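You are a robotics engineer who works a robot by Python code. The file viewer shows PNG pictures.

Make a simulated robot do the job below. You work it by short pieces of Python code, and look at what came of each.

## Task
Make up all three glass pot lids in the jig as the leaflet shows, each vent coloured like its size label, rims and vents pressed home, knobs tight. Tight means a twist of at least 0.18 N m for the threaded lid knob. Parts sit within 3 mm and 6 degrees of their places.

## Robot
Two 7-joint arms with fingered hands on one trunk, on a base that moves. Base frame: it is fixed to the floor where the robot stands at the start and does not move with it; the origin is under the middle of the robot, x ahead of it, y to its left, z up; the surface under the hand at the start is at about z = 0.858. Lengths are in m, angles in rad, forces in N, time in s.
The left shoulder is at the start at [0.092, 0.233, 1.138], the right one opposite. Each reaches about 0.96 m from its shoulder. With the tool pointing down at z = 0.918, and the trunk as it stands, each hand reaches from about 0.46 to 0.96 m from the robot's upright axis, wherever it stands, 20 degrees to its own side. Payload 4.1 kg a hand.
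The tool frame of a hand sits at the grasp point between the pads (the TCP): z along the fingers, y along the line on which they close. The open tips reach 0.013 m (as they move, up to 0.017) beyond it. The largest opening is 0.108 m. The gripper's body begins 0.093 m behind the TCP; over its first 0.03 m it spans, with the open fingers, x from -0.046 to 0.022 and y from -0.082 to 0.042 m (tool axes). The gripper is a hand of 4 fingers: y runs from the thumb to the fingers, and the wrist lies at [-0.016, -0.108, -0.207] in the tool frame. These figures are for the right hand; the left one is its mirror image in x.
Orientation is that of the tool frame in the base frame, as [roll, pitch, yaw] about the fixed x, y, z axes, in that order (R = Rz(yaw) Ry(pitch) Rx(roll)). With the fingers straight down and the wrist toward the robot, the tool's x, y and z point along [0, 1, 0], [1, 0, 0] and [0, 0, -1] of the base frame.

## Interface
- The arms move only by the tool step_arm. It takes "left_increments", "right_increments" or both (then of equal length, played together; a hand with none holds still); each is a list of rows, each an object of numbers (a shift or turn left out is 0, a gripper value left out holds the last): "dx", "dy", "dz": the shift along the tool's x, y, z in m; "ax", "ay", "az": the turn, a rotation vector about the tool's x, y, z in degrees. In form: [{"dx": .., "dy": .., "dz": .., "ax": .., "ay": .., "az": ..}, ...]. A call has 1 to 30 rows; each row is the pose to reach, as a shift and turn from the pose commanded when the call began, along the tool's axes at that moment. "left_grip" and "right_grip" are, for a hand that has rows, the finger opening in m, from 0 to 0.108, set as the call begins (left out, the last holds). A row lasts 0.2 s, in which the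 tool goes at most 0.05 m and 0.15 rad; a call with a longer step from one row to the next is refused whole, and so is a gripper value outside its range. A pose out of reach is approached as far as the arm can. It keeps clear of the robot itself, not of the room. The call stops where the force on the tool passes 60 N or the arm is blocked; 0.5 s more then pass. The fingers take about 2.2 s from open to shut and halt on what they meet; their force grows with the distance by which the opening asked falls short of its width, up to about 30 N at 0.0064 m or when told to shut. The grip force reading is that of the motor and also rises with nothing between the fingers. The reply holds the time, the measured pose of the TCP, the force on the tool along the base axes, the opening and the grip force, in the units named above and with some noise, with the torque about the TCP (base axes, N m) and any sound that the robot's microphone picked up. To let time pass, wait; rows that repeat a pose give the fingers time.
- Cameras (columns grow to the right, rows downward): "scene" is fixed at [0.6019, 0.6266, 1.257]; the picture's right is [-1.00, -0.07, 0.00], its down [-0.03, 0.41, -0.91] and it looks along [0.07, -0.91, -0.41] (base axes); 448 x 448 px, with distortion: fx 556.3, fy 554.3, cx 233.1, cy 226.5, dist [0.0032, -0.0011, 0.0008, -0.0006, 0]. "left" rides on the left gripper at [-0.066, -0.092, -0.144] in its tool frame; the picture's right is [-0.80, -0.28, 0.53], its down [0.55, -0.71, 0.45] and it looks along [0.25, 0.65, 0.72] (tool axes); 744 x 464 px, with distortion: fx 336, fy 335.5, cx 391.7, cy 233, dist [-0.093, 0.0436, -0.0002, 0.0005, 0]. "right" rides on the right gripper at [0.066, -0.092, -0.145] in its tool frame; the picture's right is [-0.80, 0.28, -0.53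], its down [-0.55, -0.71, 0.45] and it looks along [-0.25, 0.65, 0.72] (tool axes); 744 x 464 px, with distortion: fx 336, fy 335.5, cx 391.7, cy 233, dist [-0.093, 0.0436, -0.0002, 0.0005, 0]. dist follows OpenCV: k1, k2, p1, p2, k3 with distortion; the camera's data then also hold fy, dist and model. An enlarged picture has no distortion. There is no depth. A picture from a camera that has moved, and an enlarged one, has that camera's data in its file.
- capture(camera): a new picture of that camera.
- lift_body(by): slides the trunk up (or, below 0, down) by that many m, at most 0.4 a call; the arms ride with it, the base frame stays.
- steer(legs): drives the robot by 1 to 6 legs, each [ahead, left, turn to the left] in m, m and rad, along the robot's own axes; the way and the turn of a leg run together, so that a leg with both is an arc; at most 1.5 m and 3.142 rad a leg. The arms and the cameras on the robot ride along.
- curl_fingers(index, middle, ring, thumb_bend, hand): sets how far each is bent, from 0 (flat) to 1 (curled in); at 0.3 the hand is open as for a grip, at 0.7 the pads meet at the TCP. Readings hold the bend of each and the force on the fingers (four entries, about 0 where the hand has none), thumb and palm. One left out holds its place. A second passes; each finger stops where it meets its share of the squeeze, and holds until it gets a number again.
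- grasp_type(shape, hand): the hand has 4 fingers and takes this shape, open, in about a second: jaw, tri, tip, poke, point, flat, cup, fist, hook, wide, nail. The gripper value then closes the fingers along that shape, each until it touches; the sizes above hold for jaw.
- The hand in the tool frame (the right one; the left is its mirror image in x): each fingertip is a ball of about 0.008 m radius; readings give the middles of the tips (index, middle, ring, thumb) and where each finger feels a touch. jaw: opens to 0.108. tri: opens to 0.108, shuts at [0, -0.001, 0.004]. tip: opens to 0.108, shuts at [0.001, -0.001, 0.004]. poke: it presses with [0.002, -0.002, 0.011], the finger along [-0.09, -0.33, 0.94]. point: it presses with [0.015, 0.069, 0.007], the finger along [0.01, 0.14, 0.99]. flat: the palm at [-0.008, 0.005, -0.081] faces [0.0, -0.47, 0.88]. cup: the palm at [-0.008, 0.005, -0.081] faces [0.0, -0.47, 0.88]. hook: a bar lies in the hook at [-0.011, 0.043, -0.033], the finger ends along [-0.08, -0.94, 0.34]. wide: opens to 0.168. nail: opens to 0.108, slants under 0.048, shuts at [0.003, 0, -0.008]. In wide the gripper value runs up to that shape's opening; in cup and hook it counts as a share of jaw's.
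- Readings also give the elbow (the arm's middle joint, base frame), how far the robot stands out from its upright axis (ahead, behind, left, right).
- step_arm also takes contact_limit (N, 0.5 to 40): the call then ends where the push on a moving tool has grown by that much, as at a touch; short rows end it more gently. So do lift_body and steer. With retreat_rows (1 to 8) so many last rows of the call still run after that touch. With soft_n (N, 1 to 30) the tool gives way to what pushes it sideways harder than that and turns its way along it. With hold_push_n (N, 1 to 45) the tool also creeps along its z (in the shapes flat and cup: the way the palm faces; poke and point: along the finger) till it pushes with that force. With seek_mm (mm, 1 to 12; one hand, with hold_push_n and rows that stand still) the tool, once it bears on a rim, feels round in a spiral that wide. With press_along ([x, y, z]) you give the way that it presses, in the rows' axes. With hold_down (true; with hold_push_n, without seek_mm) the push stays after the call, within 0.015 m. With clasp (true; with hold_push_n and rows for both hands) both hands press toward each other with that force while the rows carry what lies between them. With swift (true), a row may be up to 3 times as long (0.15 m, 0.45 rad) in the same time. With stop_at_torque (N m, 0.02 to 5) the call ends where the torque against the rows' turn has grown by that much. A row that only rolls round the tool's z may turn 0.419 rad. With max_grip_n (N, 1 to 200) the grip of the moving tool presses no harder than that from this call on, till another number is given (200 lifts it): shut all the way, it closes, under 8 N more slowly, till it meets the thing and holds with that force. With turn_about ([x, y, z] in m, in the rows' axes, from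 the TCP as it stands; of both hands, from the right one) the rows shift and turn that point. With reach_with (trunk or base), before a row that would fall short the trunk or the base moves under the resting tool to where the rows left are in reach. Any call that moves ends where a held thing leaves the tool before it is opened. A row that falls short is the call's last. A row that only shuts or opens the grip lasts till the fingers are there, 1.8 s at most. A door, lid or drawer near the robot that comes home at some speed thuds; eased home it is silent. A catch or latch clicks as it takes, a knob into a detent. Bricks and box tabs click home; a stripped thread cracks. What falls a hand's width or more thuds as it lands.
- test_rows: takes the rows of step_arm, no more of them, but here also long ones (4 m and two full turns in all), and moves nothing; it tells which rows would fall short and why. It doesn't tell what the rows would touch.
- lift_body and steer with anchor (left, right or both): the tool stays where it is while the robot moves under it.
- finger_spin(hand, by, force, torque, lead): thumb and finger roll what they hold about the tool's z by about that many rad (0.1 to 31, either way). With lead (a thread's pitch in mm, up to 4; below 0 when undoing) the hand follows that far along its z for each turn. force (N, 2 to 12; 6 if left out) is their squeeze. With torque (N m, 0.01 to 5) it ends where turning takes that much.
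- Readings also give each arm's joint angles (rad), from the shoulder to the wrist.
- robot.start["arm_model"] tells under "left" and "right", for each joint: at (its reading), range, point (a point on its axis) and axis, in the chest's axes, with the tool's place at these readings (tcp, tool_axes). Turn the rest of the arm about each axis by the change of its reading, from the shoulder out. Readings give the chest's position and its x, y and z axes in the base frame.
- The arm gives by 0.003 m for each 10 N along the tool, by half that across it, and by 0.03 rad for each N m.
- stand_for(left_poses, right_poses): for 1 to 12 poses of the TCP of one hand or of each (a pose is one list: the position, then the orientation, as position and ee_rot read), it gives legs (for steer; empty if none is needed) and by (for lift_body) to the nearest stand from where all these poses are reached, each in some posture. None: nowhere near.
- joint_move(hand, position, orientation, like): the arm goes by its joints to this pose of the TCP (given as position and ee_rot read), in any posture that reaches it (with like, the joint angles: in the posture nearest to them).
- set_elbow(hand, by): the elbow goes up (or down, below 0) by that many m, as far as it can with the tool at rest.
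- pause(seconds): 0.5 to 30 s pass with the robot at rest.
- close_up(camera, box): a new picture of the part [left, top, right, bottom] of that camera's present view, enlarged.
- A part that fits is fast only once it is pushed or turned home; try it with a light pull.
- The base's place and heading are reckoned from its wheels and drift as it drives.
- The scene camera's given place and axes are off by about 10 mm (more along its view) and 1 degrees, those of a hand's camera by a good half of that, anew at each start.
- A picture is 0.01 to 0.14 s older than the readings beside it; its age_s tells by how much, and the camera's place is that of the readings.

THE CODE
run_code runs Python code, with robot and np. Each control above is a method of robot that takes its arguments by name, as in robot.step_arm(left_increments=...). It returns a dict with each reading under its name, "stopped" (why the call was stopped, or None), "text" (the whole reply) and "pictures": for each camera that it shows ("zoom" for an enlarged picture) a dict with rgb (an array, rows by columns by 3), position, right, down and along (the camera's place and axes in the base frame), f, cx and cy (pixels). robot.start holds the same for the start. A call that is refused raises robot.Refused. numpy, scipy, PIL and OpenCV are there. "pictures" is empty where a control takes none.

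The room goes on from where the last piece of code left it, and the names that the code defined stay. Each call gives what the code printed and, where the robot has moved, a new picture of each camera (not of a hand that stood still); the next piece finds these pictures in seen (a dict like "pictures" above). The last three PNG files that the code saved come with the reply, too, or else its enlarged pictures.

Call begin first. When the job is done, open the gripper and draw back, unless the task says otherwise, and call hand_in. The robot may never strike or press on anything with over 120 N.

Request:
begin()

```text
The code runs in /workdir/runs/start0.
time_s: 0.0
left_position: [0.6724, 0.0464, 1.1458]
left_ee_rot: [3.141, -0.001, 1.57]
left_ft_force: [0.3, 0.2, -0.7]
left_wrist_torque: [-0.02, -0.05, 0.01]
left_gripper_width: 0.1075
left_gripper_force: 0.1
left_shape: jaw
left_bend: [0.3, 0.3, 0.3, 0.3]
left_finger forces: [0.0, 0.1, 0.0, 0.0, 0.1, 0.0]
left_fingertips: [[-0.0092, 0.0617, 0.0046], [0.0104, 0.0612, 0.0039], [0.028, 0.0622, -0.0004], [0.0075, -0.0608, 0.0015]]
left_joint angles: [1.525, 0.66, -0.819, 1.803, 1.072, -1.864, 1.253]
left_elbow: [0.458, 0.3405, 1.1766]
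right_position: [0.4657, -0.3795, 1.1279]
right_ee_rot: [-3.141, 0.0, 1.572]
right_ft_force: [0.3, -0.1, 0.8]
right_wrist_torque: [0.02, 0.01, 0.01]
right_gripper_width: 0.1075
right_gripper_force: 0.0
right_shape: jaw
right_bend: [0.3, 0.3, 0.3, 0.3]
right_finger forces: [0.0, 0.0, 0.0, 0.0, 0.1, 0.1]
right_fingertips: [[0.0084, 0.0611, 0.0039], [-0.0101, 0.0618, 0.0041], [-0.0284, 0.0619, 0.0001], [-0.0066, -0.0615, 0.0015]]
right_joint angles: [0.276, 1.913, 0.195, 2.004, -1.398, 1.276, -2.564]
right_elbow: [0.1005, -0.5935, 1.2577]
trunk travel left (down, up): [-0.625, 0.315]
robot x, y, heading: [-0.002, -0.0006, -0.0]
stands out: [0.755, 0.289, 0.41, 0.678]
chest position: [0.0038, -0.001, 1.118]
chest axes: [[1.0, 0.0, -0.0036], [0.0, 1.0, 0.0015], [0.0036, -0.0015, 1.0]]
at 0 s; pictures: scene, right, left
```

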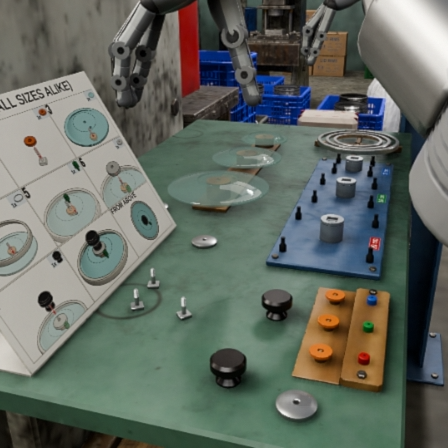

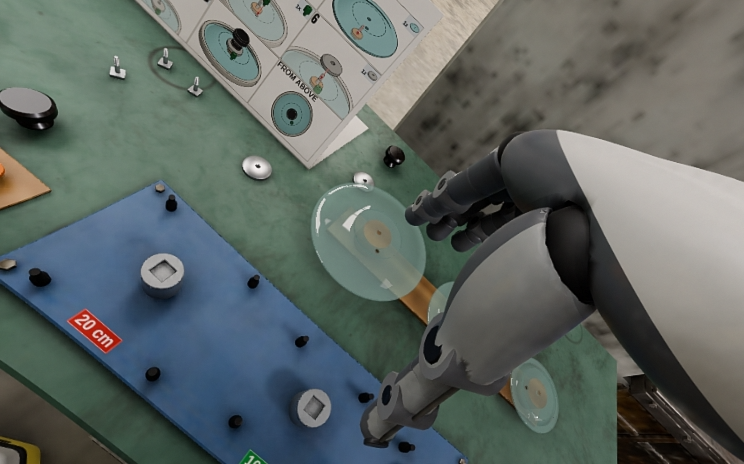

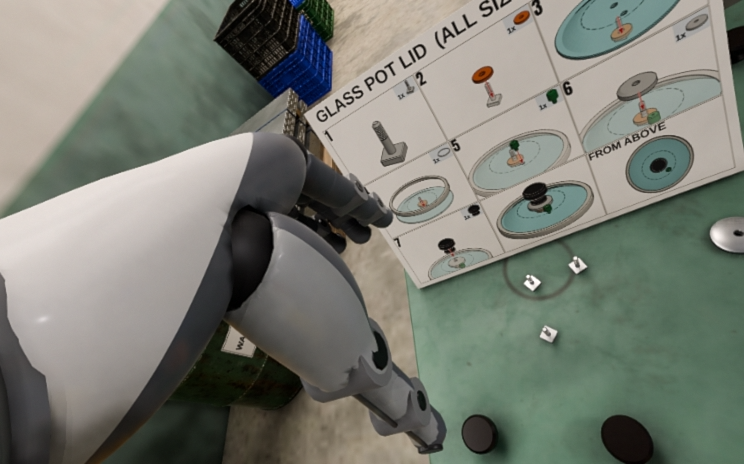

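```python
import numpy as np, cv2, json
from PIL import Image
print(robot.start.keys())
print(robot.start['arm_model'])
for k,v in robot.start['pictures'].items():
    print(k,{a:(b if a!='rgb' else b.shape) for a,b in v.items()})
r=robot.close_up(camera='left',box=[300,0,744,290])
print(r['text'])
print({a:(b if a!='rgb' else b.shape) for a,b in r['pictures']['zoom'].items()})
r=robot.close_up(camera='scene',box=[0,60,200,380])
```

```text
dict_keys(['stopped', 'text', 'time_s', 'left_position', 'left_ee_rot', 'left_ft_force', 'left_wrist_torque', 'left_gripper_width', 'left_gripper_force', 'left_shape', 'left_bend', 'left_finger forces', 'left_fingertips', 'left_joint angles', 'left_elbow', 'right_position', 'right_ee_rot', 'right_ft_force', 'right_wrist_torque', 'right_gripper_width', 'right_gripper_force', 'right_shape', 'right_bend', 'right_finger forces', 'right_fingertips', 'right_joint angles', 'right_elbow', 'trunk travel left (down, up)', 'robot x, y, heading', 'stands out', 'chest position', 'chest axes', 'pictures', 'arm_model'])
{'left': {'at': [1.52629, 0.66008, -0.81943, 1.8038, 1.07093, -1.86471, 1.25315], 'range': [[-1.15192, 2.96706], [-0.40143, 2.56563], [-2.56563, 2.56563], [0.03491, 2.51327], [-2.86234, 2.86234], [-2.00713, 2.00713], [-3.00197, 3.00197]], 'point': [[0.066, 0.1673, 0.0003], [0.0877, 0.2348, 0.0201], [0.195, 0.2749, 0.0278], [0.4546, 0.3416, 0.0597], [0.4919, 0.2502, 0.1087], [0.5552, 0.0667, 0.239], [0.5885, 0.0666, 0.1953]], 'axis': [[0.0011, -0.9558, -0.2941], [0.0411, -0.2938, 0.955], [-0.9347, -0.349, -0.0671], [0.2109, -0.3929, -0.8951], [-0.0624, 0.9084, -0.4134], [-0.755, -0.3139, -0.5757], [-0.6066, 0.0012, 0.795]], 'slides': [False, False, False, False, False, False, False], 'tcp': [0.6646, 0.0501, 0.0327], 'tool_axes': [[-0.0005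, 1.0, -0.0019], [1.0, 0.0005, 0.0061], [0.0061, -0.0019, -1.0]]}, 'right': {'at': [0.27541, 1.91236, 0.19478, 2.00277, -1.39749, 1.27531, -2.56337], 'range': [[-1.15192, 2.96706], [-0.40143, 2.56563], [-2.56563, 2.56563], [0.03491, 2.51327], [-2.86234, 2.86234], [-2.00713, 2.00713], [-3.00197, 3.00197]], 'point': [[0.066, -0.164, 0.0008], [0.0719, -0.2373, 0.0017], [0.0705, -0.3455, 0.0402], [0.0952, -0.5936, 0.1435], [0.1925, -0.5634, 0.1856], [0.3468, -0.3913, 0.2207], [0.3802, -0.3914, 0.177]], 'axis': [[-0.0011, -0.9549, 0.297], [-0.9614, -0.0808, -0.2631], [-0.0125, -0.9422, 0.3348], [-0.4558, 0.3034, 0.8368], [0.8135, 0.5236, 0.2532], [-0.4345, 0.8365, -0.3338], [0.6067, -0.002, -0.7949]], 'slides': [False, False, False, False, False, False, False], 'tcp': [0.4563, -0.3757, 0.0144], 'tool_axes': [[-0.0002, 1.0, -0.0027], [1.0, 0.0002, 0.0062], [0.0062, -0.0027, -1.0]]}}
scene {'position': array([0.6019, 0.6266, 1.257 ]), 'right': array([-0.9974, -0.0717,  0.    ]), 'down': array([-0.0296,  0.4115, -0.9109]), 'along': array([ 0.0653, -0.9086, -0.4126]), 'f': 556.3, 'cx': 233.1, 'cy': 226.5, 'fy': 554.3, 'dist': array([ 0.0032, -0.0011,  0.0008, -0.0006,  0.    ]), 'model': 'radial', 'age_s': 0.046, 'rgb': (448, 448, 3)}
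right {'position': array([ 0.3716, -0.3155,  1.2723]), 'right': array([ 0.2836, -0.797 ,  0.5332]), 'down': array([-0.7059, -0.5499, -0.4464]), 'along': array([ 0.649 , -0.2498, -0.7186]), 'f': 336.0, 'cx': 391.7, 'cy': 233.0, 'fy': 335.5, 'dist': array([-0.093 ,  0.0436, -0.0002,  0.0005,  0.    ]), 'model': 'radial', 'age_s': 0.048, 'rgb': (464, 744, 3)}
left {'position': array([ 0.5831, -0.0192,  1.2901]), 'right': array([-0.2836, -0.7972, -0.533 ]), 'down': array([-0.7066,  0.5495, -0.4458]), 'along': array([ 0.6483,  0.2501, -0.7191]), 'f': 336.0, 'cx': 391.7, 'cy': 233.0, 'fy': 335.5, 'dist': array([-0.093 ,  0.0436, -0.0002,  0.0005,  0.    ]), 'model': 'radial', 'age_s': 0.03, 'rgb': (464, 744, 3)}
1.52 times; it has an f, cx and cy of its own
{'position': array([ 0.5831, -0.0192,  1.2901]), 'right': array([-0.2836, -0.7972, -0.533 ]), 'down': array([-0.7066,  0.5495, -0.4458]), 'along': array([ 0.6483,  0.2501, -0.7191]), 'f': 510.9, 'cx': 163.7, 'cy': 370.5, 'age_s': 0.03, 'rgb': (462, 744, 3)}
at 0 s; pictures: 002_zoom.png, 003_zoom.png
```

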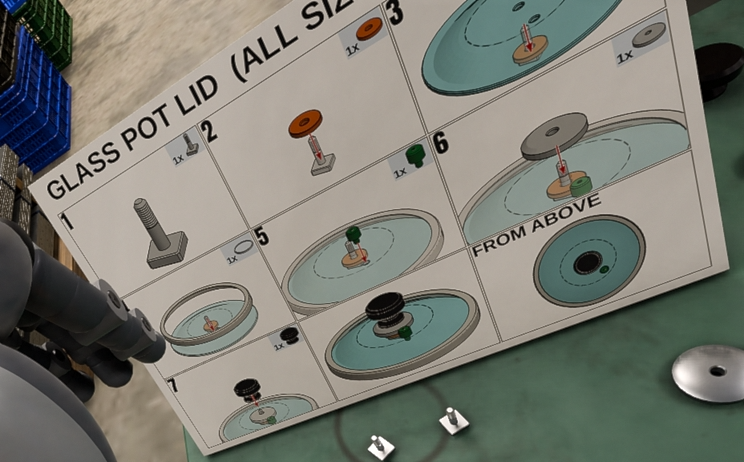

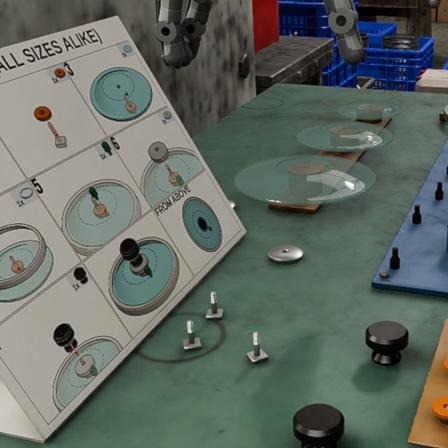

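```python
from scipy.spatial.transform import Rotation as Rot
def ray(p,u,v):
    fy=p.get('fy',p['f']); d=p.get('dist',None)
    if d is not None:
        K=np.array([[p['f'],0,p['cx']],[0,fy,p['cy']],[0,0,1.]])
        x,y=cv2.undistortPointsIter(np.array([[[u,v]]],float),K,np.array(d,float),None,None,(3,50,1e-9))[0,0]
    else: x,y=(u-p['cx'])/p['f'],(v-p['cy'])/fy
    r=np.array(p['along'])+x*np.array(p['right'])+y*np.array(p['down'])
    return r/np.linalg.norm(r)
def onz(p,u,v,z):
    r=ray(p,u,v);o=np.array(p['position']);return o+r*(z-o[2])/r[2]
def proj(p,P):
    P=np.atleast_2d(P)-np.array(p['position']);c=np.stack([P@p['right'],P@p['down'],P@p['along']],1)
    x=c[:,0]/c[:,2];y=c[:,1]/c[:,2];d=p.get('dist',None)
    if d is not None:
        r2=x*x+y*y;k=1+d[0]*r2+d[1]*r2*r2
        x,y=x*k+2*d[2]*x*y+d[3]*(r2+2*x*x),y*k+d[2]*(r2+2*y*y)+2*d[3]*x*y
    return np.squeeze(np.stack([x*p['f']+p['cx'],y*p.get('fy',p['f'])+p['cy']],1))
def tri(obs):
    A=np.zeros((3,3));b=np.zeros(3)
    for p,u,v in obs:
        r=ray(p,u,v);M=np.eye(3)-np.outer(r,r);A+=M;b+=M@np.array(p['position'])
    X=np.linalg.solve(A,b)
    return X,[round(float(np.linalg.norm(np.cross(X-p['position'],ray(p,u,v)))),4) for p,u,v in obs]
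np.set_printoptions(precision=4,suppress=True,linewidth=150)
S0=robot.start['pictures']
a=robot.close_up(camera='scene',box=[250,130,410,290])
b=robot.close_up(camera='scene',box=[250,270,410,430])
c=robot.close_up(camera='scene',box=[160,110,310,260])
for n,uv in dict(post20=(332,220),post16=(346,180),post12=(354,158),g20=(218,185),g16=(246,157),g12=(267,138),rims=(356,142),knob1=(277,300),knob2=(228,362),w1=(296,404),w2=(204,241),bolt1=(184,315),or1=(321,352)).items():
    print(n,onz(S0['scene'],*uv,0.88))
print(tri([(S0['scene'],332,218),(S0['right'],162,270)]))
print(tri([(S0['scene'],346,179),(S0['right'],313,406)]))
print(tri([(S0['scene'],204,240),(S0['right'],257,166),(S0['left'],734,233)]))
print(tri([(S0['scene'],184,314),(S0['right'],118,73),(S0['left'],549,335)]))
```

```text
post20 [ 0.4971 -0.2422  0.88  ]
post16 [ 0.4508 -0.4475  0.88  ]
post12 [ 0.416  -0.5989  0.88  ]
g20 [ 0.7054 -0.3996  0.88  ]
g16 [ 0.6599 -0.5888  0.88  ]
g12 [ 0.6149 -0.7547  0.88  ]
rims [ 0.3944 -0.7335  0.88  ]
knob1 [0.5896 0.0189 0.88  ]
knob2 [0.6418 0.1473 0.88  ]
w1 [0.5714 0.2062 0.88  ]
w2 [ 0.7027 -0.1457  0.88  ]
bolt1 [0.7023 0.0613 0.88  ]
or1 [0.5416 0.1228 0.88  ]
(array([ 0.4966, -0.2311,  0.8877]), [0.0022, 0.0022])
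(array([ 0.4488, -0.4419,  0.8831]), [0.0031, 0.0031])
(array([ 0.7083, -0.2234,  0.8467]), [0.005, 0.0036, 0.0073])
(array([ 0.7081, -0.0001,  0.8434]), [0.0052, 0.0049, 0.0086])
at 0 s; pictures: 004_zoom.png, 005_zoom.png, 006_zoom.png
```

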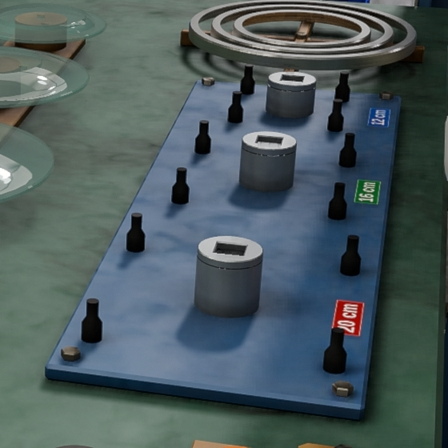

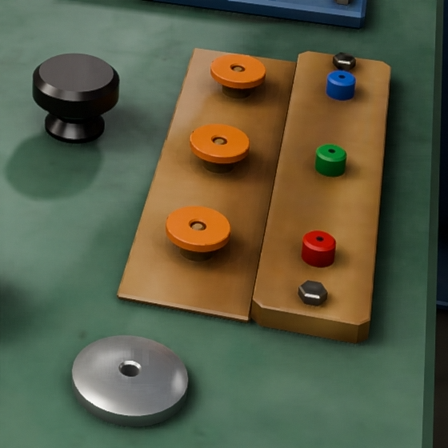

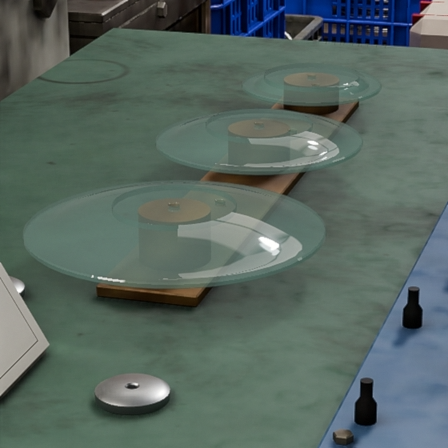

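```python
import time, datetime, pickle
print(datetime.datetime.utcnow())
last={'r':robot.start}
def Rof(rpy): return Rot.from_euler('xyz',rpy).as_matrix()
def upd(r):
    last['r']=r; return r
def pose(h,r=None):
    r=r or last['r']; return np.array(r[h+'_position']),Rof(r[h+'_ee_rot'])
R0=np.array([[0,1,0],[1,0,0],[0,0,-1.]])
rs=[upd(robot.pause(seconds=0.5)) for i in range(5)]
for r in rs: print(r['time_s'],r['right_position'],r['right_ee_rot'],r['right_ft_force'],r['right_wrist_torque'],r['right_gripper_width'],r['right_fingertips'])
print(rs[-1]['text'])
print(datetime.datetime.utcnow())
```

```text
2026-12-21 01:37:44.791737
0.5 [0.4657, -0.3792, 1.1279] [-3.141, -0.001, 1.572] [-0.7, -0.1, -0.2] [0.0, 0.01, 0.0] 0.1075 [[0.0084, 0.0611, 0.0039], [-0.0101, 0.0618, 0.0041], [-0.0284, 0.0619, 0.0001], [-0.0066, -0.0615, 0.0015]]
1.0 [0.4657, -0.3792, 1.1279] [-3.141, -0.001, 1.572] [0.2, -0.8, 0.4] [0.0, 0.0, 0.06] 0.1075 [[0.0084, 0.0611, 0.0039], [-0.0101, 0.0618, 0.0041], [-0.0284, 0.0619, 0.0001], [-0.0066, -0.0615, 0.0015]]
1.5 [0.4657, -0.3792, 1.1279] [-3.141, -0.001, 1.572] [-0.1, -0.6, -0.8] [0.01, 0.0, -0.01] 0.1075 [[0.0084, 0.0611, 0.0039], [-0.0101, 0.0618, 0.0041], [-0.0284, 0.0619, 0.0001], [-0.0066, -0.0615, 0.0015]]
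2.0 [0.4657, -0.3792, 1.1279] [-3.141, -0.001, 1.572] [-0.1, 0.0, -0.1] [0.01, 0.01, 0.02] 0.1075 [[0.0084, 0.0611, 0.0039], [-0.0101, 0.0618, 0.0041], [-0.0284, 0.0619, 0.0001], [-0.0066, -0.0615, 0.0015]]
2.5 [0.4657, -0.3792, 1.1279] [-3.141, -0.001, 1.572] [-0.5, -0.3, -0.1] [-0.01, -0.02, -0.01] 0.1075 [[0.0084, 0.0611, 0.0039], [-0.0101, 0.0618, 0.0041], [-0.0284, 0.0619, 0.0001], [-0.0066, -0.0615, 0.0015]]
time_s: 2.5
left_position: [0.6726, 0.0462, 1.1459]
left_ee_rot: [3.141, -0.001, 1.57]
left_ft_force: [0.7, 0.4, -0.3]
left_mean force: [-0.37, 0.03, -0.17]
left_wrist_torque: [0.01, -0.01, 0.03]
left_gripper_width: 0.1075
left_gripper_force: 0.0
left_shape: jaw
left_bend: [0.3, 0.3, 0.3, 0.3]
left_finger forces: [0.0, 0.1, 0.0, 0.0, 0.1, 0.0]
left_fingertips: [[-0.0092, 0.0617, 0.0046], [0.0104, 0.0612, 0.0039], [0.028, 0.0622, -0.0004], [0.0075, -0.0608, 0.0015]]
left_joint angles: [1.527, 0.66, -0.82, 1.801, 1.072, -1.866, 1.251]
left_elbow: [0.4562, 0.3398, 1.1761]
right_position: [0.4657, -0.3792, 1.1279]
right_ee_rot: [-3.141, -0.001, 1.572]
right_ft_force: [-0.5, -0.3, -0.1]
right_mean force: [0.21, -0.13, 0.07]
right_wrist_torque: [-0.01, -0.02, -0.01]
right_gripper_width: 0.1075
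right_gripper_force: 0.2
right_shape: jaw
right_bend: [0.3, 0.3, 0.3, 0.3]
right_finger forces: [0.0, 0.1, 0.0, 0.0, 0.0, 0.1]
right_fingertips: [[0.0084, 0.0611, 0.0039], [-0.0101, 0.0618, 0.0041], [-0.0284, 0.0619, 0.0001], [-0.0066, -0.0615, 0.0015]]
right_joint angles: [0.276, 1.916, 0.192, 2.002, -1.395, 1.272, -2.564]
right_elbow: [0.0997, -0.5976, 1.2598]
trunk travel left (down, up): [-0.625, 0.315]
robot x, y, heading: [-0.002, -0.0006, -0.0]
stands out: [0.755, 0.289, 0.41, 0.678]
chest position: [0.0038, -0.001, 1.118]
chest axes: [[1.0, 0.0, -0.0036], [0.0, 1.0, 0.0015], [0.0036, -0.0015, 1.0]]
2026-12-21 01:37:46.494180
at 3 s; pictures: scene
```

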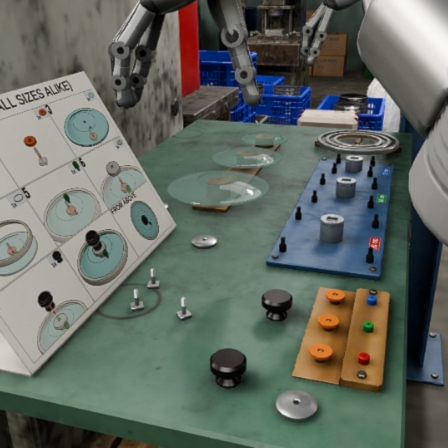

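```python
def Rz(a): return Rot.from_euler('z',a,degrees=True).as_matrix()
def Ry(a): return Rot.from_euler('y',a,degrees=True).as_matrix()
def Rx(a): return Rot.from_euler('x',a,degrees=True).as_matrix()
def mkrow(p0,Ra,p,R):
    d=Ra.T@(p-p0); a=np.degrees(Rot.from_matrix(Ra.T@R).as_rotvec())
    return dict(dx=float(d[0]),dy=float(d[1]),dz=float(d[2]),ax=float(a[0]),ay=float(a[1]),az=float(a[2]))
def path(p0,Ra,p,R,step=0.03,astep=0.1,nmin=1):
    rv=Rot.from_matrix(Ra.T@R).as_rotvec()
    n=int(max(nmin,np.ceil(np.linalg.norm(p-p0)/step),np.ceil(np.linalg.norm(rv)/astep)))
    return [(p0+(p-p0)*i/n,Ra@Rot.from_rotvec(rv*i/n).as_matrix()) for i in range(1,n+1)]
def brief(h,r=None):
    r=r or last['r']
    print(h,'t',r['time_s'],'pos',r[h+'_position'],'rpy',np.round(np.degrees(r[h+'_ee_rot']),1),'F',r.get(h+'_mean force',r[h+'_ft_force']),'T',r[h+'_wrist_torque'],'w',r[h+'_gripper_width'],'gf',r[h+'_gripper_force'],'ff',r[h+'_finger forces'],'stop',r['stopped'])
def goto(h,p=None,R=None,step=0.03,astep=0.1,grip=None,quiet=False,hold=0,**kw):
    p0,Ra=pose(h); p=p0 if p is None else np.array(p,float); R=Ra if R is None else R
    P=path(p0,Ra,p,R,step,astep); P+= [P[-1]]*hold
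    while P:
        ch,P=P[:30],P[30:]
        p0,Ra=pose(h)
        a={h+'_increments':[mkrow(p0,Ra,*q) for q in ch]}
        if grip is not None: a[h+'_grip']=float(grip)
        r=upd(robot.step_arm(**a,**kw))
        if r['stopped']: break
    if not quiet:
        p1,R1=pose(h); brief(h); 
        e=np.linalg.norm(p1-p); ea=np.degrees(Rot.from_matrix(R1.T@R).magnitude())
        if e>0.002 or ea>1: print('   off target',p1-p,round(ea,2))
    return r
def test(h,p,R):
    p0,Ra=pose(h); P=path(p0,Ra,np.array(p,float),R,0.1,0.3)
    r=robot.test_rows(**{h+'_increments':[mkrow(p0,Ra,*q) for q in P]}); return r['text']
pics={}
def snap(cam,name=None):
    p=robot.capture(camera=cam)['pictures'][cam]; p=dict(p)
    if cam!='scene': p['tool']=pose(cam)
    p['cam']=cam
    if name: pics[name]=p
    return p
def save(img,name): Image.fromarray(np.ascontiguousarray(img)).save(name+'.png')
snap('right','r0');snap('left','l0');snap('scene','s0')
print(test('right',[0.45,-0.6,1.13],R0))
goto('right',[0.45,-0.62,1.13],R0)
print(last['r']['text'])
snap('right','r1');
```

```text
right hand would fall short: row 3 (row 3: joint 7 at its end (1 is at the shoulder); short by 0.071 m and 0.0 rad; another posture of the arm reaches the last pose; with reach_with the robot looks for a place from which the rows are in reach)
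right fingertips at the last pose, as now bent (base frame): [[0.507, -0.59, 1.127], [0.508, -0.609, 1.127], [0.508, -0.627, 1.131], [0.385, -0.606, 1.129]]
right t 4.9 pos [0.4521, -0.5317, 1.1312] rpy [-180.     0.    90.1] F [0.2, 0.1, 0.6] T [-0.01, 0.01, 0.0] w 0.1075 gf 0.1 ff [0.0, 0.0, 0.0, 0.0, 0.0, 0.0] stop None
   off target [0.0021 0.0883 0.0012] 0.08
time_s: 4.9
left_position: [0.6726, 0.0462, 1.1459]
left_ee_rot: [3.141, -0.001, 1.57]
left_ft_force: [-0.4, 0.1, -0.1]
left_wrist_torque: [0.02, 0.01, 0.02]
left_gripper_width: 0.1075
left_gripper_force: 0.1
left_shape: jaw
left_bend: [0.3, 0.3, 0.3, 0.3]
left_finger forces: [0.0, 0.1, 0.1, 0.0, 0.0, 0.1]
left_fingertips: [[-0.0092, 0.0617, 0.0046], [0.0104, 0.0612, 0.0039], [0.028, 0.0622, -0.0004], [0.0075, -0.0608, 0.0015]]
left_joint angles: [1.525, 0.66, -0.82, 1.803, 1.072, -1.864, 1.251]
left_elbow: [0.4588, 0.3397, 1.1779]
right_position: [0.4521, -0.5317, 1.1312]
right_ee_rot: [-3.141, 0.0, 1.572]
right_ft_force: [0.2, 0.1, 0.6]
right_wrist_torque: [-0.01, 0.01, 0.0]
right_gripper_width: 0.1075
right_gripper_force: 0.1
right_shape: jaw
right_bend: [0.3, 0.3, 0.3, 0.3]
right_finger forces: [0.0, 0.0, 0.0, 0.0, 0.0, 0.0]
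right_fingertips: [[0.0084, 0.0611, 0.0039], [-0.0101, 0.0618, 0.0041], [-0.0284, 0.0619, 0.0001], [-0.0066, -0.0615, 0.0015]]
right_joint angles: [0.03, 1.539, 0.689, 1.721, -1.592, 1.646, -3.005]
right_elbow: [0.0973, -0.6237, 1.1278]
right hand out of reach, approached as far as the arm can: row 6 (row 6: joint 7 at its end (1 is at the shoulder); short by 0.009 m and 0.0 rad)
right joints allow a turn about the tool's z of: [3.142, 0.0]
trunk travel left (down, up): [-0.625, 0.315]
robot x, y, heading: [-0.002, -0.0006, -0.0]
stands out: [0.755, 0.289, 0.41, 0.691]
chest position: [0.0037, -0.0013, 1.1185]
chest axes: [[1.0, 0.0, -0.0035], [0.0, 1.0, 0.0018], [0.0035, -0.0018, 1.0]]
at 5 s; pictures: scene, right
```

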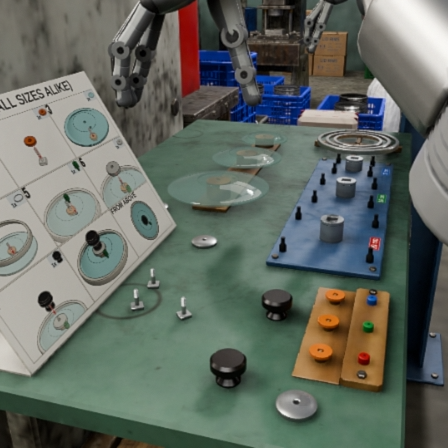

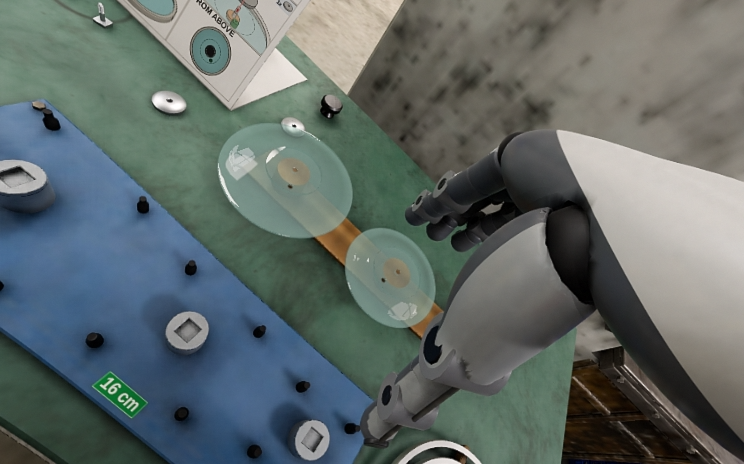

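```python
from scipy.optimize import least_squares
AM=robot.start['arm_model']
def chest(r=None):
    r=r or last['r']; return np.array(r['chest position']),np.array(r['chest axes']).T
def rodr(a,t):
    K=np.array([[0,-a[2],a[1]],[a[2],0,-a[0]],[-a[1],a[0],0]]);return np.eye(3)+np.sin(t)*K+(1-np.cos(t))*K@K
AX={h:[np.array(a)/np.linalg.norm(a) for a in AM[h]['axis']] for h in AM}
PT={h:np.array(AM[h]['point']) for h in AM}
def fk(h,q,ch=None,full=False):
    m=AM[h];R,t=(ch or chest())[::-1]; R=R.copy();t=t.copy();pts=[];axs=[]
    for i in range(7):
        pts.append(R@PT[h][i]+t);axs.append(R@AX[h][i])
        Ri=rodr(AX[h][i],q[i]-m['at'][i]);ti=PT[h][i]-Ri@PT[h][i]
        t=R@ti+t;R=R@Ri
    p=R@np.array(m['tcp'])+t;Rt=R@np.array(m['tool_axes']).T
    return (p,Rt,np.array(pts),np.array(axs)) if full else (p,Rt)
for h in ('left','right'):
    p,R=fk(h,last['r'][h+'_joint angles']);print(p,pose(h)[0],np.degrees(Rot.from_matrix(R.T@pose(h)[1]).magnitude()))
def ik1(h,p,R,q0,ch=None,it=80,center=0.0):
    lo,hi=np.array(AM[h]['range']).T;q=np.array(q0,float);mid=(lo+hi)/2
    for k in range(it):
        pp,RR,pts,axs=fk(h,q,ch,True)
        e=np.r_[p-pp,0.3*Rot.from_matrix(R@RR.T).as_rotvec()]
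        J=np.vstack([np.cross(axs,pp-pts).T,0.3*axs.T])
        Jp=J.T@np.linalg.inv(J@J.T+1e-4*np.eye(6));dq=Jp@e
        if center and k<it-10:
            u=(q-mid)/((hi-lo)/2);dq+=(np.eye(7)-Jp@J)@(-center*u**5)
        n=np.abs(dq).max()
        if n>0.4:dq*=0.4/n
        q=np.clip(q+dq,lo,hi)
        if np.linalg.norm(e)<2e-4 and not center:break
    return q,np.linalg.norm(e),np.minimum(q-lo,hi-q).min()
def ikall(h,p,R,n=24,ch=None):
    lo,hi=np.array(AM[h]['range']).T;out=[];rng=np.random.default_rng(0)
    for i in range(n):
        q,e,m=ik1(h,np.array(p,float),R,rng.uniform(lo,hi),ch,center=0.3)
        if e<1e-3 and not any(np.abs(q-o[1]).max()<0.4 for o in out): out.append((m,q,fk(h,q,ch,True)[2][3]))
    return sorted(out,key=lambda o:-o[0])
for name,p in dict(p20=[0.497,-0.23,0.93],p12=[0.416,-0.6,0.93],bolt=[0.70,0.03,0.88]).items():
    for yaw in (-60,-30,0,30,60):
        o=ikall('right',p,Rz(yaw)@R0,n=10)
        print(name,yaw)
        for m,q,el in o[:2]: print('    ',round(m,2),np.round(q,2),np.round(el,2))
```

```text
[0.6685 0.0489 1.1478] [0.6726 0.0462 1.1459] 0.03177773926268094
[ 0.4484 -0.5277  1.1332] [ 0.4521 -0.5317  1.1312] 0.10232056524514935
p20 -60
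     0.4 [ 1.93  1.03 -1.89  2.11 -1.74  1.57 -0.69] [ 0.38 -0.42  1.31]
p20 -30
     0.25 [ 1.78  1.21 -1.69  2.27 -1.99  1.47 -1.15] [ 0.34 -0.49  1.28]
p20 0
     0.21 [ 1.39  1.4  -1.26  2.3  -2.05  1.25 -1.81] [ 0.29 -0.56  1.21]
     0.03 [-0.88  2.54  0.85  2.17 -1.95  0.76 -1.61] [ 0.26 -0.47  1.35]
p20 30
     0.33 [ 1.22  1.51 -1.17  2.19 -1.78  0.88 -2.58] [ 0.25 -0.58  1.19]
     0.13 [-0.8   2.44  0.43  2.39  0.55 -0.34  1.57] [ 0.23 -0.5   1.34]
p20 60
     0.28 [ 1.26  1.52 -1.35  2.03 -1.23  0.73  2.73] [ 0.24 -0.58  1.2 ]
     0.21 [ 2.12 -0.19  2.32  2.01 -1.31 -1.73 -2.37] [ 0.4  -0.03  1.26]
p12 -60
     0.54 [-0.59  1.61  0.65  1.97 -2.09  1.45 -1.81] [ 0.03 -0.62  1.15]
     0.48 [ 1.51  2.07 -1.7   2.03 -2.01  1.18 -1.68] [ 0.05 -0.6   1.25]
p12 -30
     0.53 [ 1.72  0.37  1.9   1.98 -1.06 -1.44 -1.55] [ 0.47 -0.27  1.2 ]
     0.5 [-0.65  1.43  0.77  1.92 -1.95  1.21 -2.5 ] [-0.01 -0.62  1.11]
p12 0
     0.46 [ 1.83  0.59  2.03  1.81 -1.25 -1.55 -2.04] [ 0.44 -0.34  1.26]
     0.3 [ 0.57  2.25 -1.17  2.21  1.56 -0.23  0.41] [ 0.03 -0.56  1.33]
p12 30
     0.62 [-0.53  1.43  0.57  1.56 -1.19  1.17  2.3 ] [ 0.01 -0.62  1.09]
     0.42 [ 1.36  2.14 -1.66  1.97  2.26 -0.72 -0.74] [ 0.02 -0.59  1.26]
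p12 60
     0.69 [-0.43  1.62  0.25  1.38 -0.81  1.32  1.66] [ 0.05 -0.62  1.14]
     0.31 [ 1.19  2.   -1.47  1.72  2.55 -1.08 -1.37] [ 0.07 -0.6   1.25]
bolt -60
     0.43 [ 1.79  0.21 -1.78  0.88 -1.67  1.57 -1.1 ] [ 0.46 -0.15  1.2 ]
     0.01 [ 1.09 -0.35 -0.19  0.96 -0.56 -2.    1.48] [ 0.37 -0.04  0.95]
bolt -30
     0.7 [ 1.8   0.37 -1.76  1.18 -1.82  1.31 -1.36] [ 0.47 -0.2   1.22]
     0.11 [ 0.91 -0.29  0.02  1.5   2.5   1.86 -2.54] [ 0.36 -0.08  0.9 ]
bolt 0
     0.88 [ 1.73  0.52 -1.68  1.34 -1.93  1.04 -1.78] [ 0.47 -0.27  1.21]
     0.0 [ 0.84 -0.21  0.05  1.58  2.86  1.73 -2.96] [ 0.36 -0.12  0.88]
bolt 30
     0.53 [ 1.64  0.63 -1.63  1.33 -1.73  0.75 -2.47] [ 0.46 -0.31  1.19]
bolt 60
     0.91 [ 1.41  0.65 -1.36  1.6   1.39 -0.82  0.24] [ 0.46 -0.35  1.12]
     0.21 [ 1.1   0.41 -0.63  1.18 -1.97  1.26  2.79] [ 0.44 -0.3   0.99]
at 5 s; pictures: none, as the robot has not moved
```

```python
def J(h): return np.array(last['r'][h+'_joint angles'])
def show(*ims,names=None):
    for i,im in enumerate(ims): save(im['rgb'] if isinstance(im,dict) else im,'show%d'%i)
goto('right',[0.42,-0.62,1.12],Rz(-40)@R0);print(J('right'));snap('right','r2')
goto('right',[0.36,-0.78,1.12],Rz(-55)@R0);print(J('right'));snap('right','r3')
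goto('right',[0.55,-0.72,1.10],Rz(-45)@R0);print(J('right'));snap('right','r4')
show(pics['r2'],pics['r3'])
```

```text
right t 6.7 pos [0.4184, -0.6177, 1.12] rpy [179.6  -0.2  49.6] F [-0.6, -1.1, 0.8] T [0.03, 0.02, 0.0] w 0.1075 gf 0.0 ff [0.0, 0.0, 0.1, 0.0, 0.1, 0.0] stop None
   off target [-0.0016  0.0023  0.    ] 0.64
[-0.257  1.562  0.956  1.742 -1.911  1.775 -2.51 ]
right t 8.4 pos [0.3606, -0.7804, 1.1195] rpy [-179.4    0.2   35.3] F [-0.1, 0.3, -0.5] T [-0.03, 0.02, 0.0] w 0.1075 gf 0.1 ff [0.0, 0.0, 0.0, 0.1, 0.0, 0.0] stop None
[-0.471  1.527  1.175  1.381 -2.066  1.703 -2.737]
right t 10.3 pos [0.5528, -0.7199, 1.0992] rpy [-180.     0.2   44.8] F [0.4, 0.7, -1.1] T [0.0, 0.02, -0.01] w 0.1075 gf 0.2 ff [0.0, 0.1, 0.0, 0.0, 0.0, 0.0] stop None
   off target [ 0.0028  0.0001 -0.0008] 0.26
[-0.593  2.107  0.457  1.094 -1.342  1.054 -2.642]
at 10 s; pictures: scene, right, show0.png, show1.png
```

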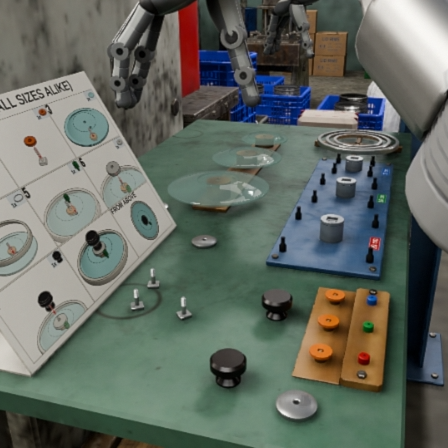

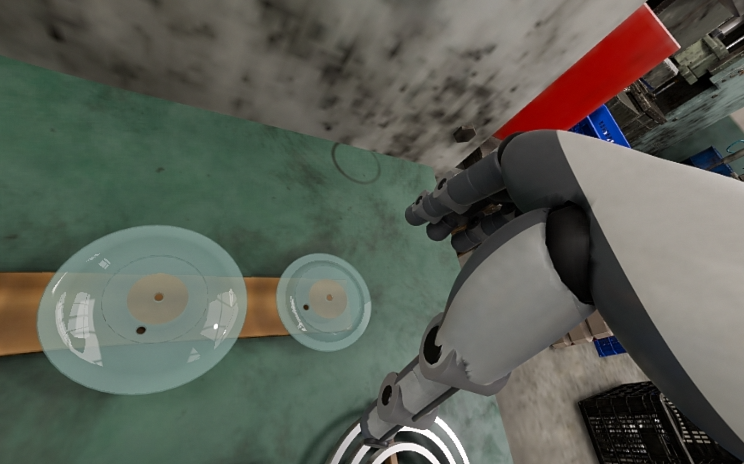

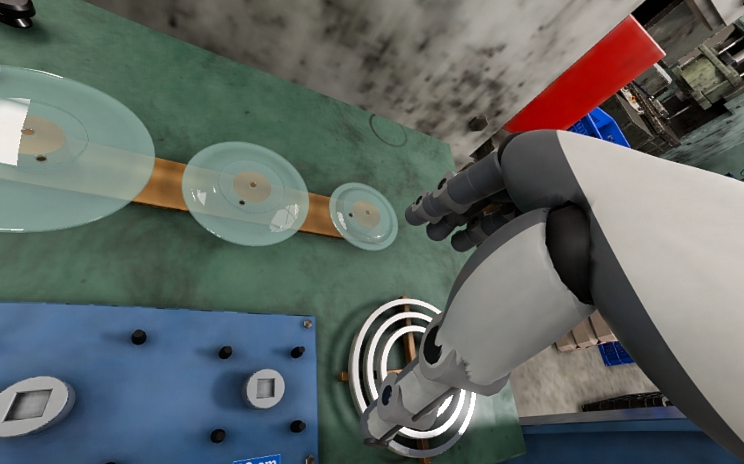

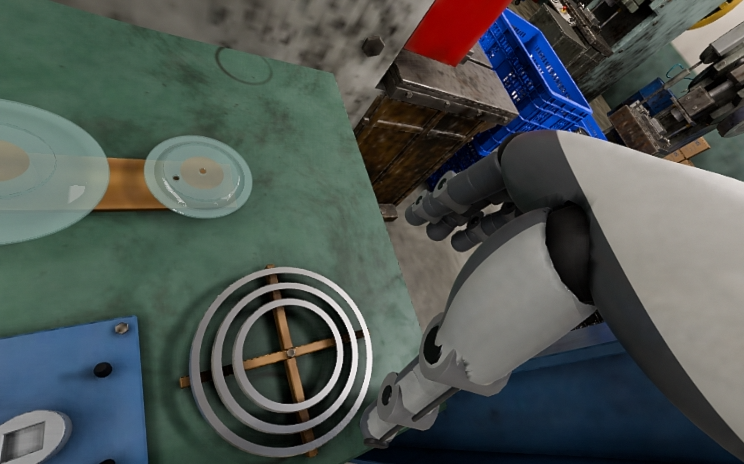

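```python
def settle(t=0.5): return upd(robot.pause(seconds=t))
def snap(cam,name=None,wait=True):
    if wait: settle()
    p=dict(robot.capture(camera=cam)['pictures'][cam])
    if cam!='scene': p['tool']=pose(cam)
    p['cam']=cam
    if name: pics[name]=p
    return p
def zoom(cam,box,name=None):
    p=dict(robot.close_up(camera=cam,box=[int(round(b)) for b in box])['pictures']['zoom'])
    if cam!='scene': p['tool']=pose(cam)
    p['cam']=cam
    if name: pics[name]=p
    return p
def zoomat(cam,P,half=62,name=None,base=None):
    base=base or snap(cam,wait=False)
    u,v=proj(base,P);W,H=(448,448) if cam=='scene' else (744,464)
    hw=half;hh=half*H/W
    u=min(max(u,hw),W-hw);v=min(max(v,hh),H-hh)
    return zoom(cam,[u-hw,v-hh,u+hw,v+hh],name)
snap('right','c0')
z1=zoom('right',[30,215,250,400],'g16a'); z2=zoom('right',[260,245,400,360],'g12a')
goto('right',[0.36,-0.78,1.05],Rz(-55)@R0,hold=2);snap('right','c1')
z3=zoomat('right',[0.39,-0.78,0.87],half=170,name='rims_a')
show(z1,z2,z3)
```

```text
right t 12.7 pos [0.3593, -0.7809, 1.0529] rpy [179.9   0.   35.4] F [-1.12, 0.07, 0.31] T [-0.02, 0.0, 0.02] w 0.1075 gf 0.0 ff [0.0, 0.0, 0.0, 0.0, 0.0, 0.0] stop None
   off target [-0.0007 -0.0009  0.0029] 0.43
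at 13 s; pictures: scene, right, show0.png, show1.png, show2.png
```

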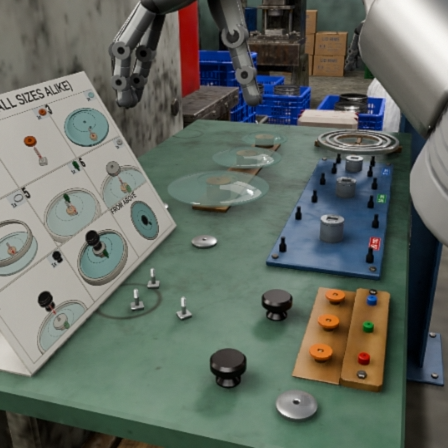

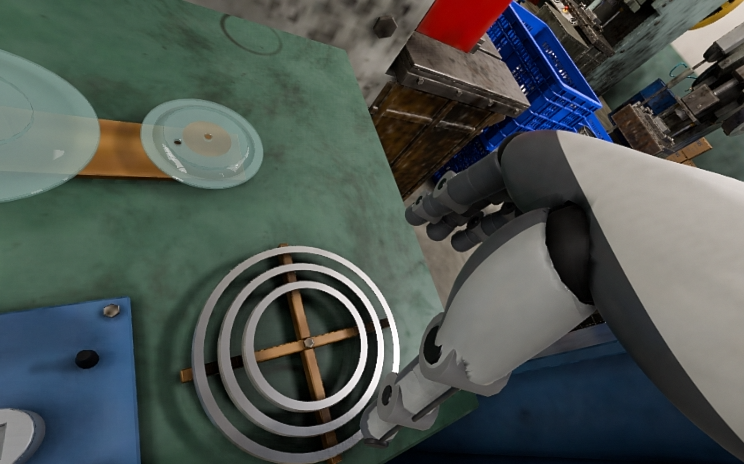

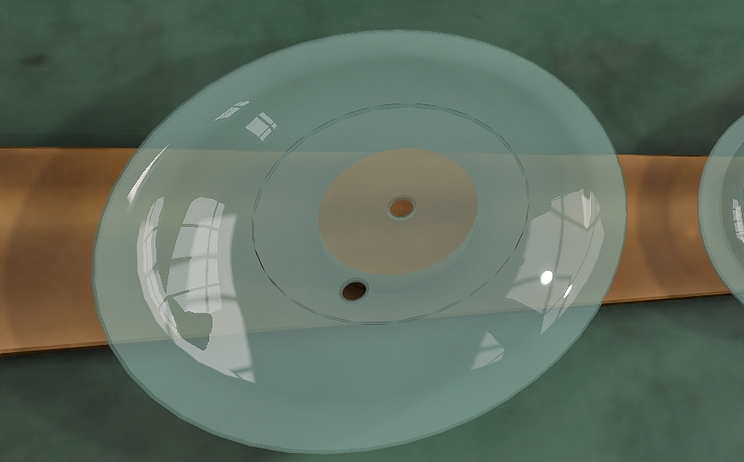

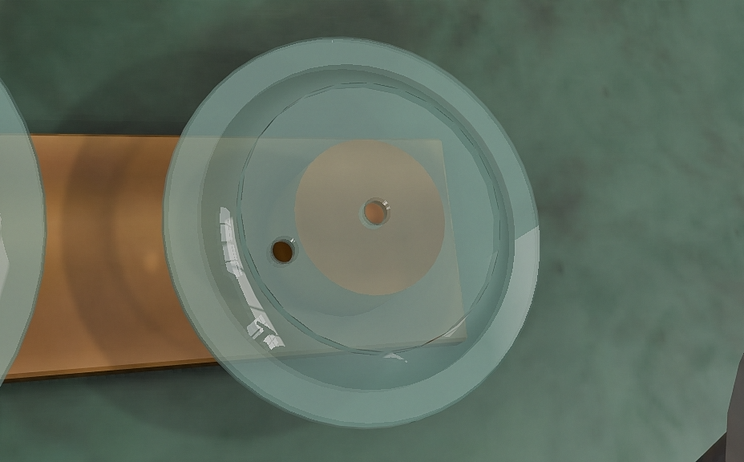

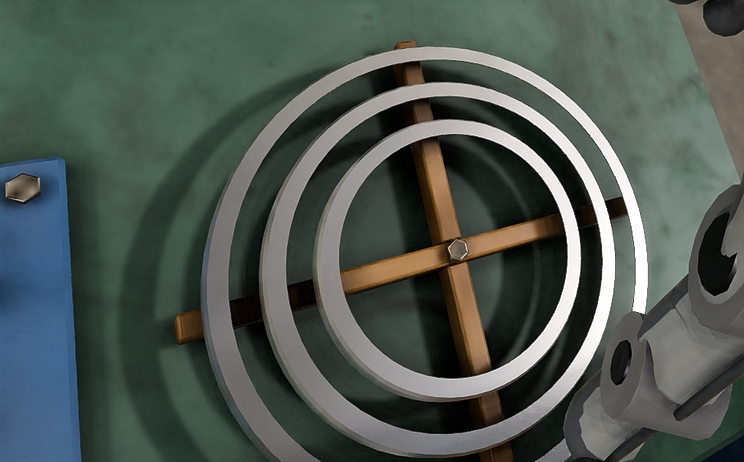

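```python
def look(h,target,yaw,tilt,dist,uv=(250,280),roll=0):
    # tool pose such that the target shows near pixel uv
    s=1 if h=='right' else -1
    R=Rz(yaw)@R0@Rx(tilt)@Ry(roll)
    c=np.array([0.066*s,-0.092,-0.145])
    rt=np.array([-0.80,0.28*s,-0.53*s]);dn=np.array([-0.55*s,-0.71,0.45]);al=np.array([-0.25*s,0.65,0.72])
    d=al+rt*(uv[0]-391.7)/336+dn*(uv[1]-233)/336;d/=np.linalg.norm(d)
    return np.array(target)-R@(c+d*dist),R
views=[([0.43,-0.55,0.87],-55,0,0.30),([0.43,-0.55,0.87],-25,15,0.30),([0.46,-0.42,0.87],-50,20,0.30),([0.46,-0.42,0.87],-20,0,0.32),([0.50,-0.3,0.87],-10,20,0.30),([0.50,-0.3,0.87],-40,10,0.32)]
for t,y,tl,d in views:
    p,R=look('right',t,y,tl,d)
    q,e,m=ik1('right',p,R,J('right'),center=0.3)
    print(p,R[:,2],q.round(2),round(e,4),round(m,2))
```

```text
[ 0.3584 -0.5678  1.0006] [ 0.  0. -1.] [-0.71  1.47  1.07  2.13 -1.98  1.68 -1.99] 0.0 0.32
[ 0.4084 -0.6159  1.003 ] [-0.2346  0.1094 -0.9659] [-0.53  1.59  0.79  1.63 -1.64  1.49 -2.78] 0.0 0.22
[ 0.42   -0.4794  1.0018] [-0.2198  0.262  -0.9397] [-0.3   1.82  0.47  1.9  -1.55  1.55 -1.93] 0.0 0.46
[ 0.4041 -0.4731  1.019 ] [ 0.  0. -1.] [-0.52  1.54  0.92  2.16 -1.78  1.45 -2.37] 0.0 0.35
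[ 0.5075 -0.3713  1.0018] [-0.3368  0.0594 -0.9397] [-0.71  2.31  0.6   1.76 -1.16  0.99 -2.53] 0.0 0.25
[ 0.4495 -0.3478  1.0227] [-0.133   0.1116 -0.9848] [-0.43  2.28  0.55  2.09 -1.46  1.21 -1.64] 0.0 0.29
at 13 s; pictures: none, as the robot has not moved
```

```python
for i,(t,y,tl,d) in enumerate(views):
    p,R=look('right',t,y,tl,d)
    goto('right',p,R,hold=2);print(J('right'));snap('right','c%d'%(i+2))
def mosaic(ims,cols=2):
    ims=[i['rgb'] if isinstance(i,dict) else i for i in ims]
    H=max(i.shape[0] for i in ims);W=max(i.shape[1] for i in ims)
    rows=-(-len(ims)//cols);M=np.zeros((rows*H,cols*W,3),np.uint8)
    for k,i in enumerate(ims): M[k//cols*H:k//cols*H+i.shape[0],k%cols*W:k%cols*W+i.shape[1]]=i
    return M
show(mosaic([pics['c%d'%i] for i in range(2,8)]))
```

```text
right t 15.6 pos [0.3593, -0.5721, 0.9981] rpy [-180.     0.1   35. ] F [-0.13, 0.13, -0.47] T [0.0, -0.01, 0.01] w 0.1075 gf 0.1 ff [0.0, 0.1, 0.0, 0.0, 0.0, 0.1] stop None
   off target [ 0.0009 -0.0043 -0.0025] 0.13
[-0.597  1.422  1.012  2.143 -2.019  1.749 -2.025]
right t 18.1 pos [0.4071, -0.6138, 1.0022] rpy [-164.8    0.1   64.7] F [0.38, -0.58, 0.31] T [0.0, 0.01, -0.02] w 0.1075 gf 0.0 ff [0.1, 0.0, 0.0, 0.0, 0.0, 0.2] stop None
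   off target [-0.0013  0.0021 -0.0008] 0.39
[-0.492  1.559  0.789  1.656 -1.663  1.531 -2.768]
right t 20.3 pos [0.4202, -0.4766, 1.0042] rpy [-160.     0.1   40.5] F [-0.06, 0.06, -0.23] T [-0.01, 0.0, 0.01] w 0.1075 gf 0.0 ff [0.0, 0.0, 0.0, 0.0, 0.0, 0.0] stop None
   off target [0.0002 0.0028 0.0024] 0.46
[-0.503  1.843  0.661  1.906 -1.538  1.524 -1.923]
right t 22.8 pos [0.4039, -0.4743, 1.0191] rpy [179.9   0.1  69.7] F [0.33, 0.36, 0.08] T [0.03, 0.04, -0.03] w 0.1075 gf 0.0 ff [0.0, 0.0, 0.0, 0.0, 0.1, 0.0] stop None
[-0.501  1.534  0.941  2.159 -1.766  1.491 -2.379]
right t 25.2 pos [0.5089, -0.3709, 0.9998] rpy [-160.     0.1   80.1] F [0.37, 0.42, -0.33] T [-0.04, 0.02, 0.03] w 0.1075 gf 0.1 ff [0.0, 0.0, 0.0, 0.0, 0.1, 0.0] stop None
   off target [ 0.0014  0.0004 -0.002 ] 0.12
[-0.709  2.288  0.641  1.768 -1.182  1.035 -2.522]
right t 27.4 pos [0.4479, -0.3486, 1.0234] rpy [-169.9    0.2   50. ] F [-0.51, 0.03, -0.02] T [0.01, 0.05, 0.03] w 0.1075 gf 0.1 ff [0.0, 0.0, 0.1, 0.0, 0.0, 0.0] stop None
[-0.387  2.26   0.552  2.096 -1.447  1.246 -1.649]
at 28 s; pictures: scene, right, show0.png
```

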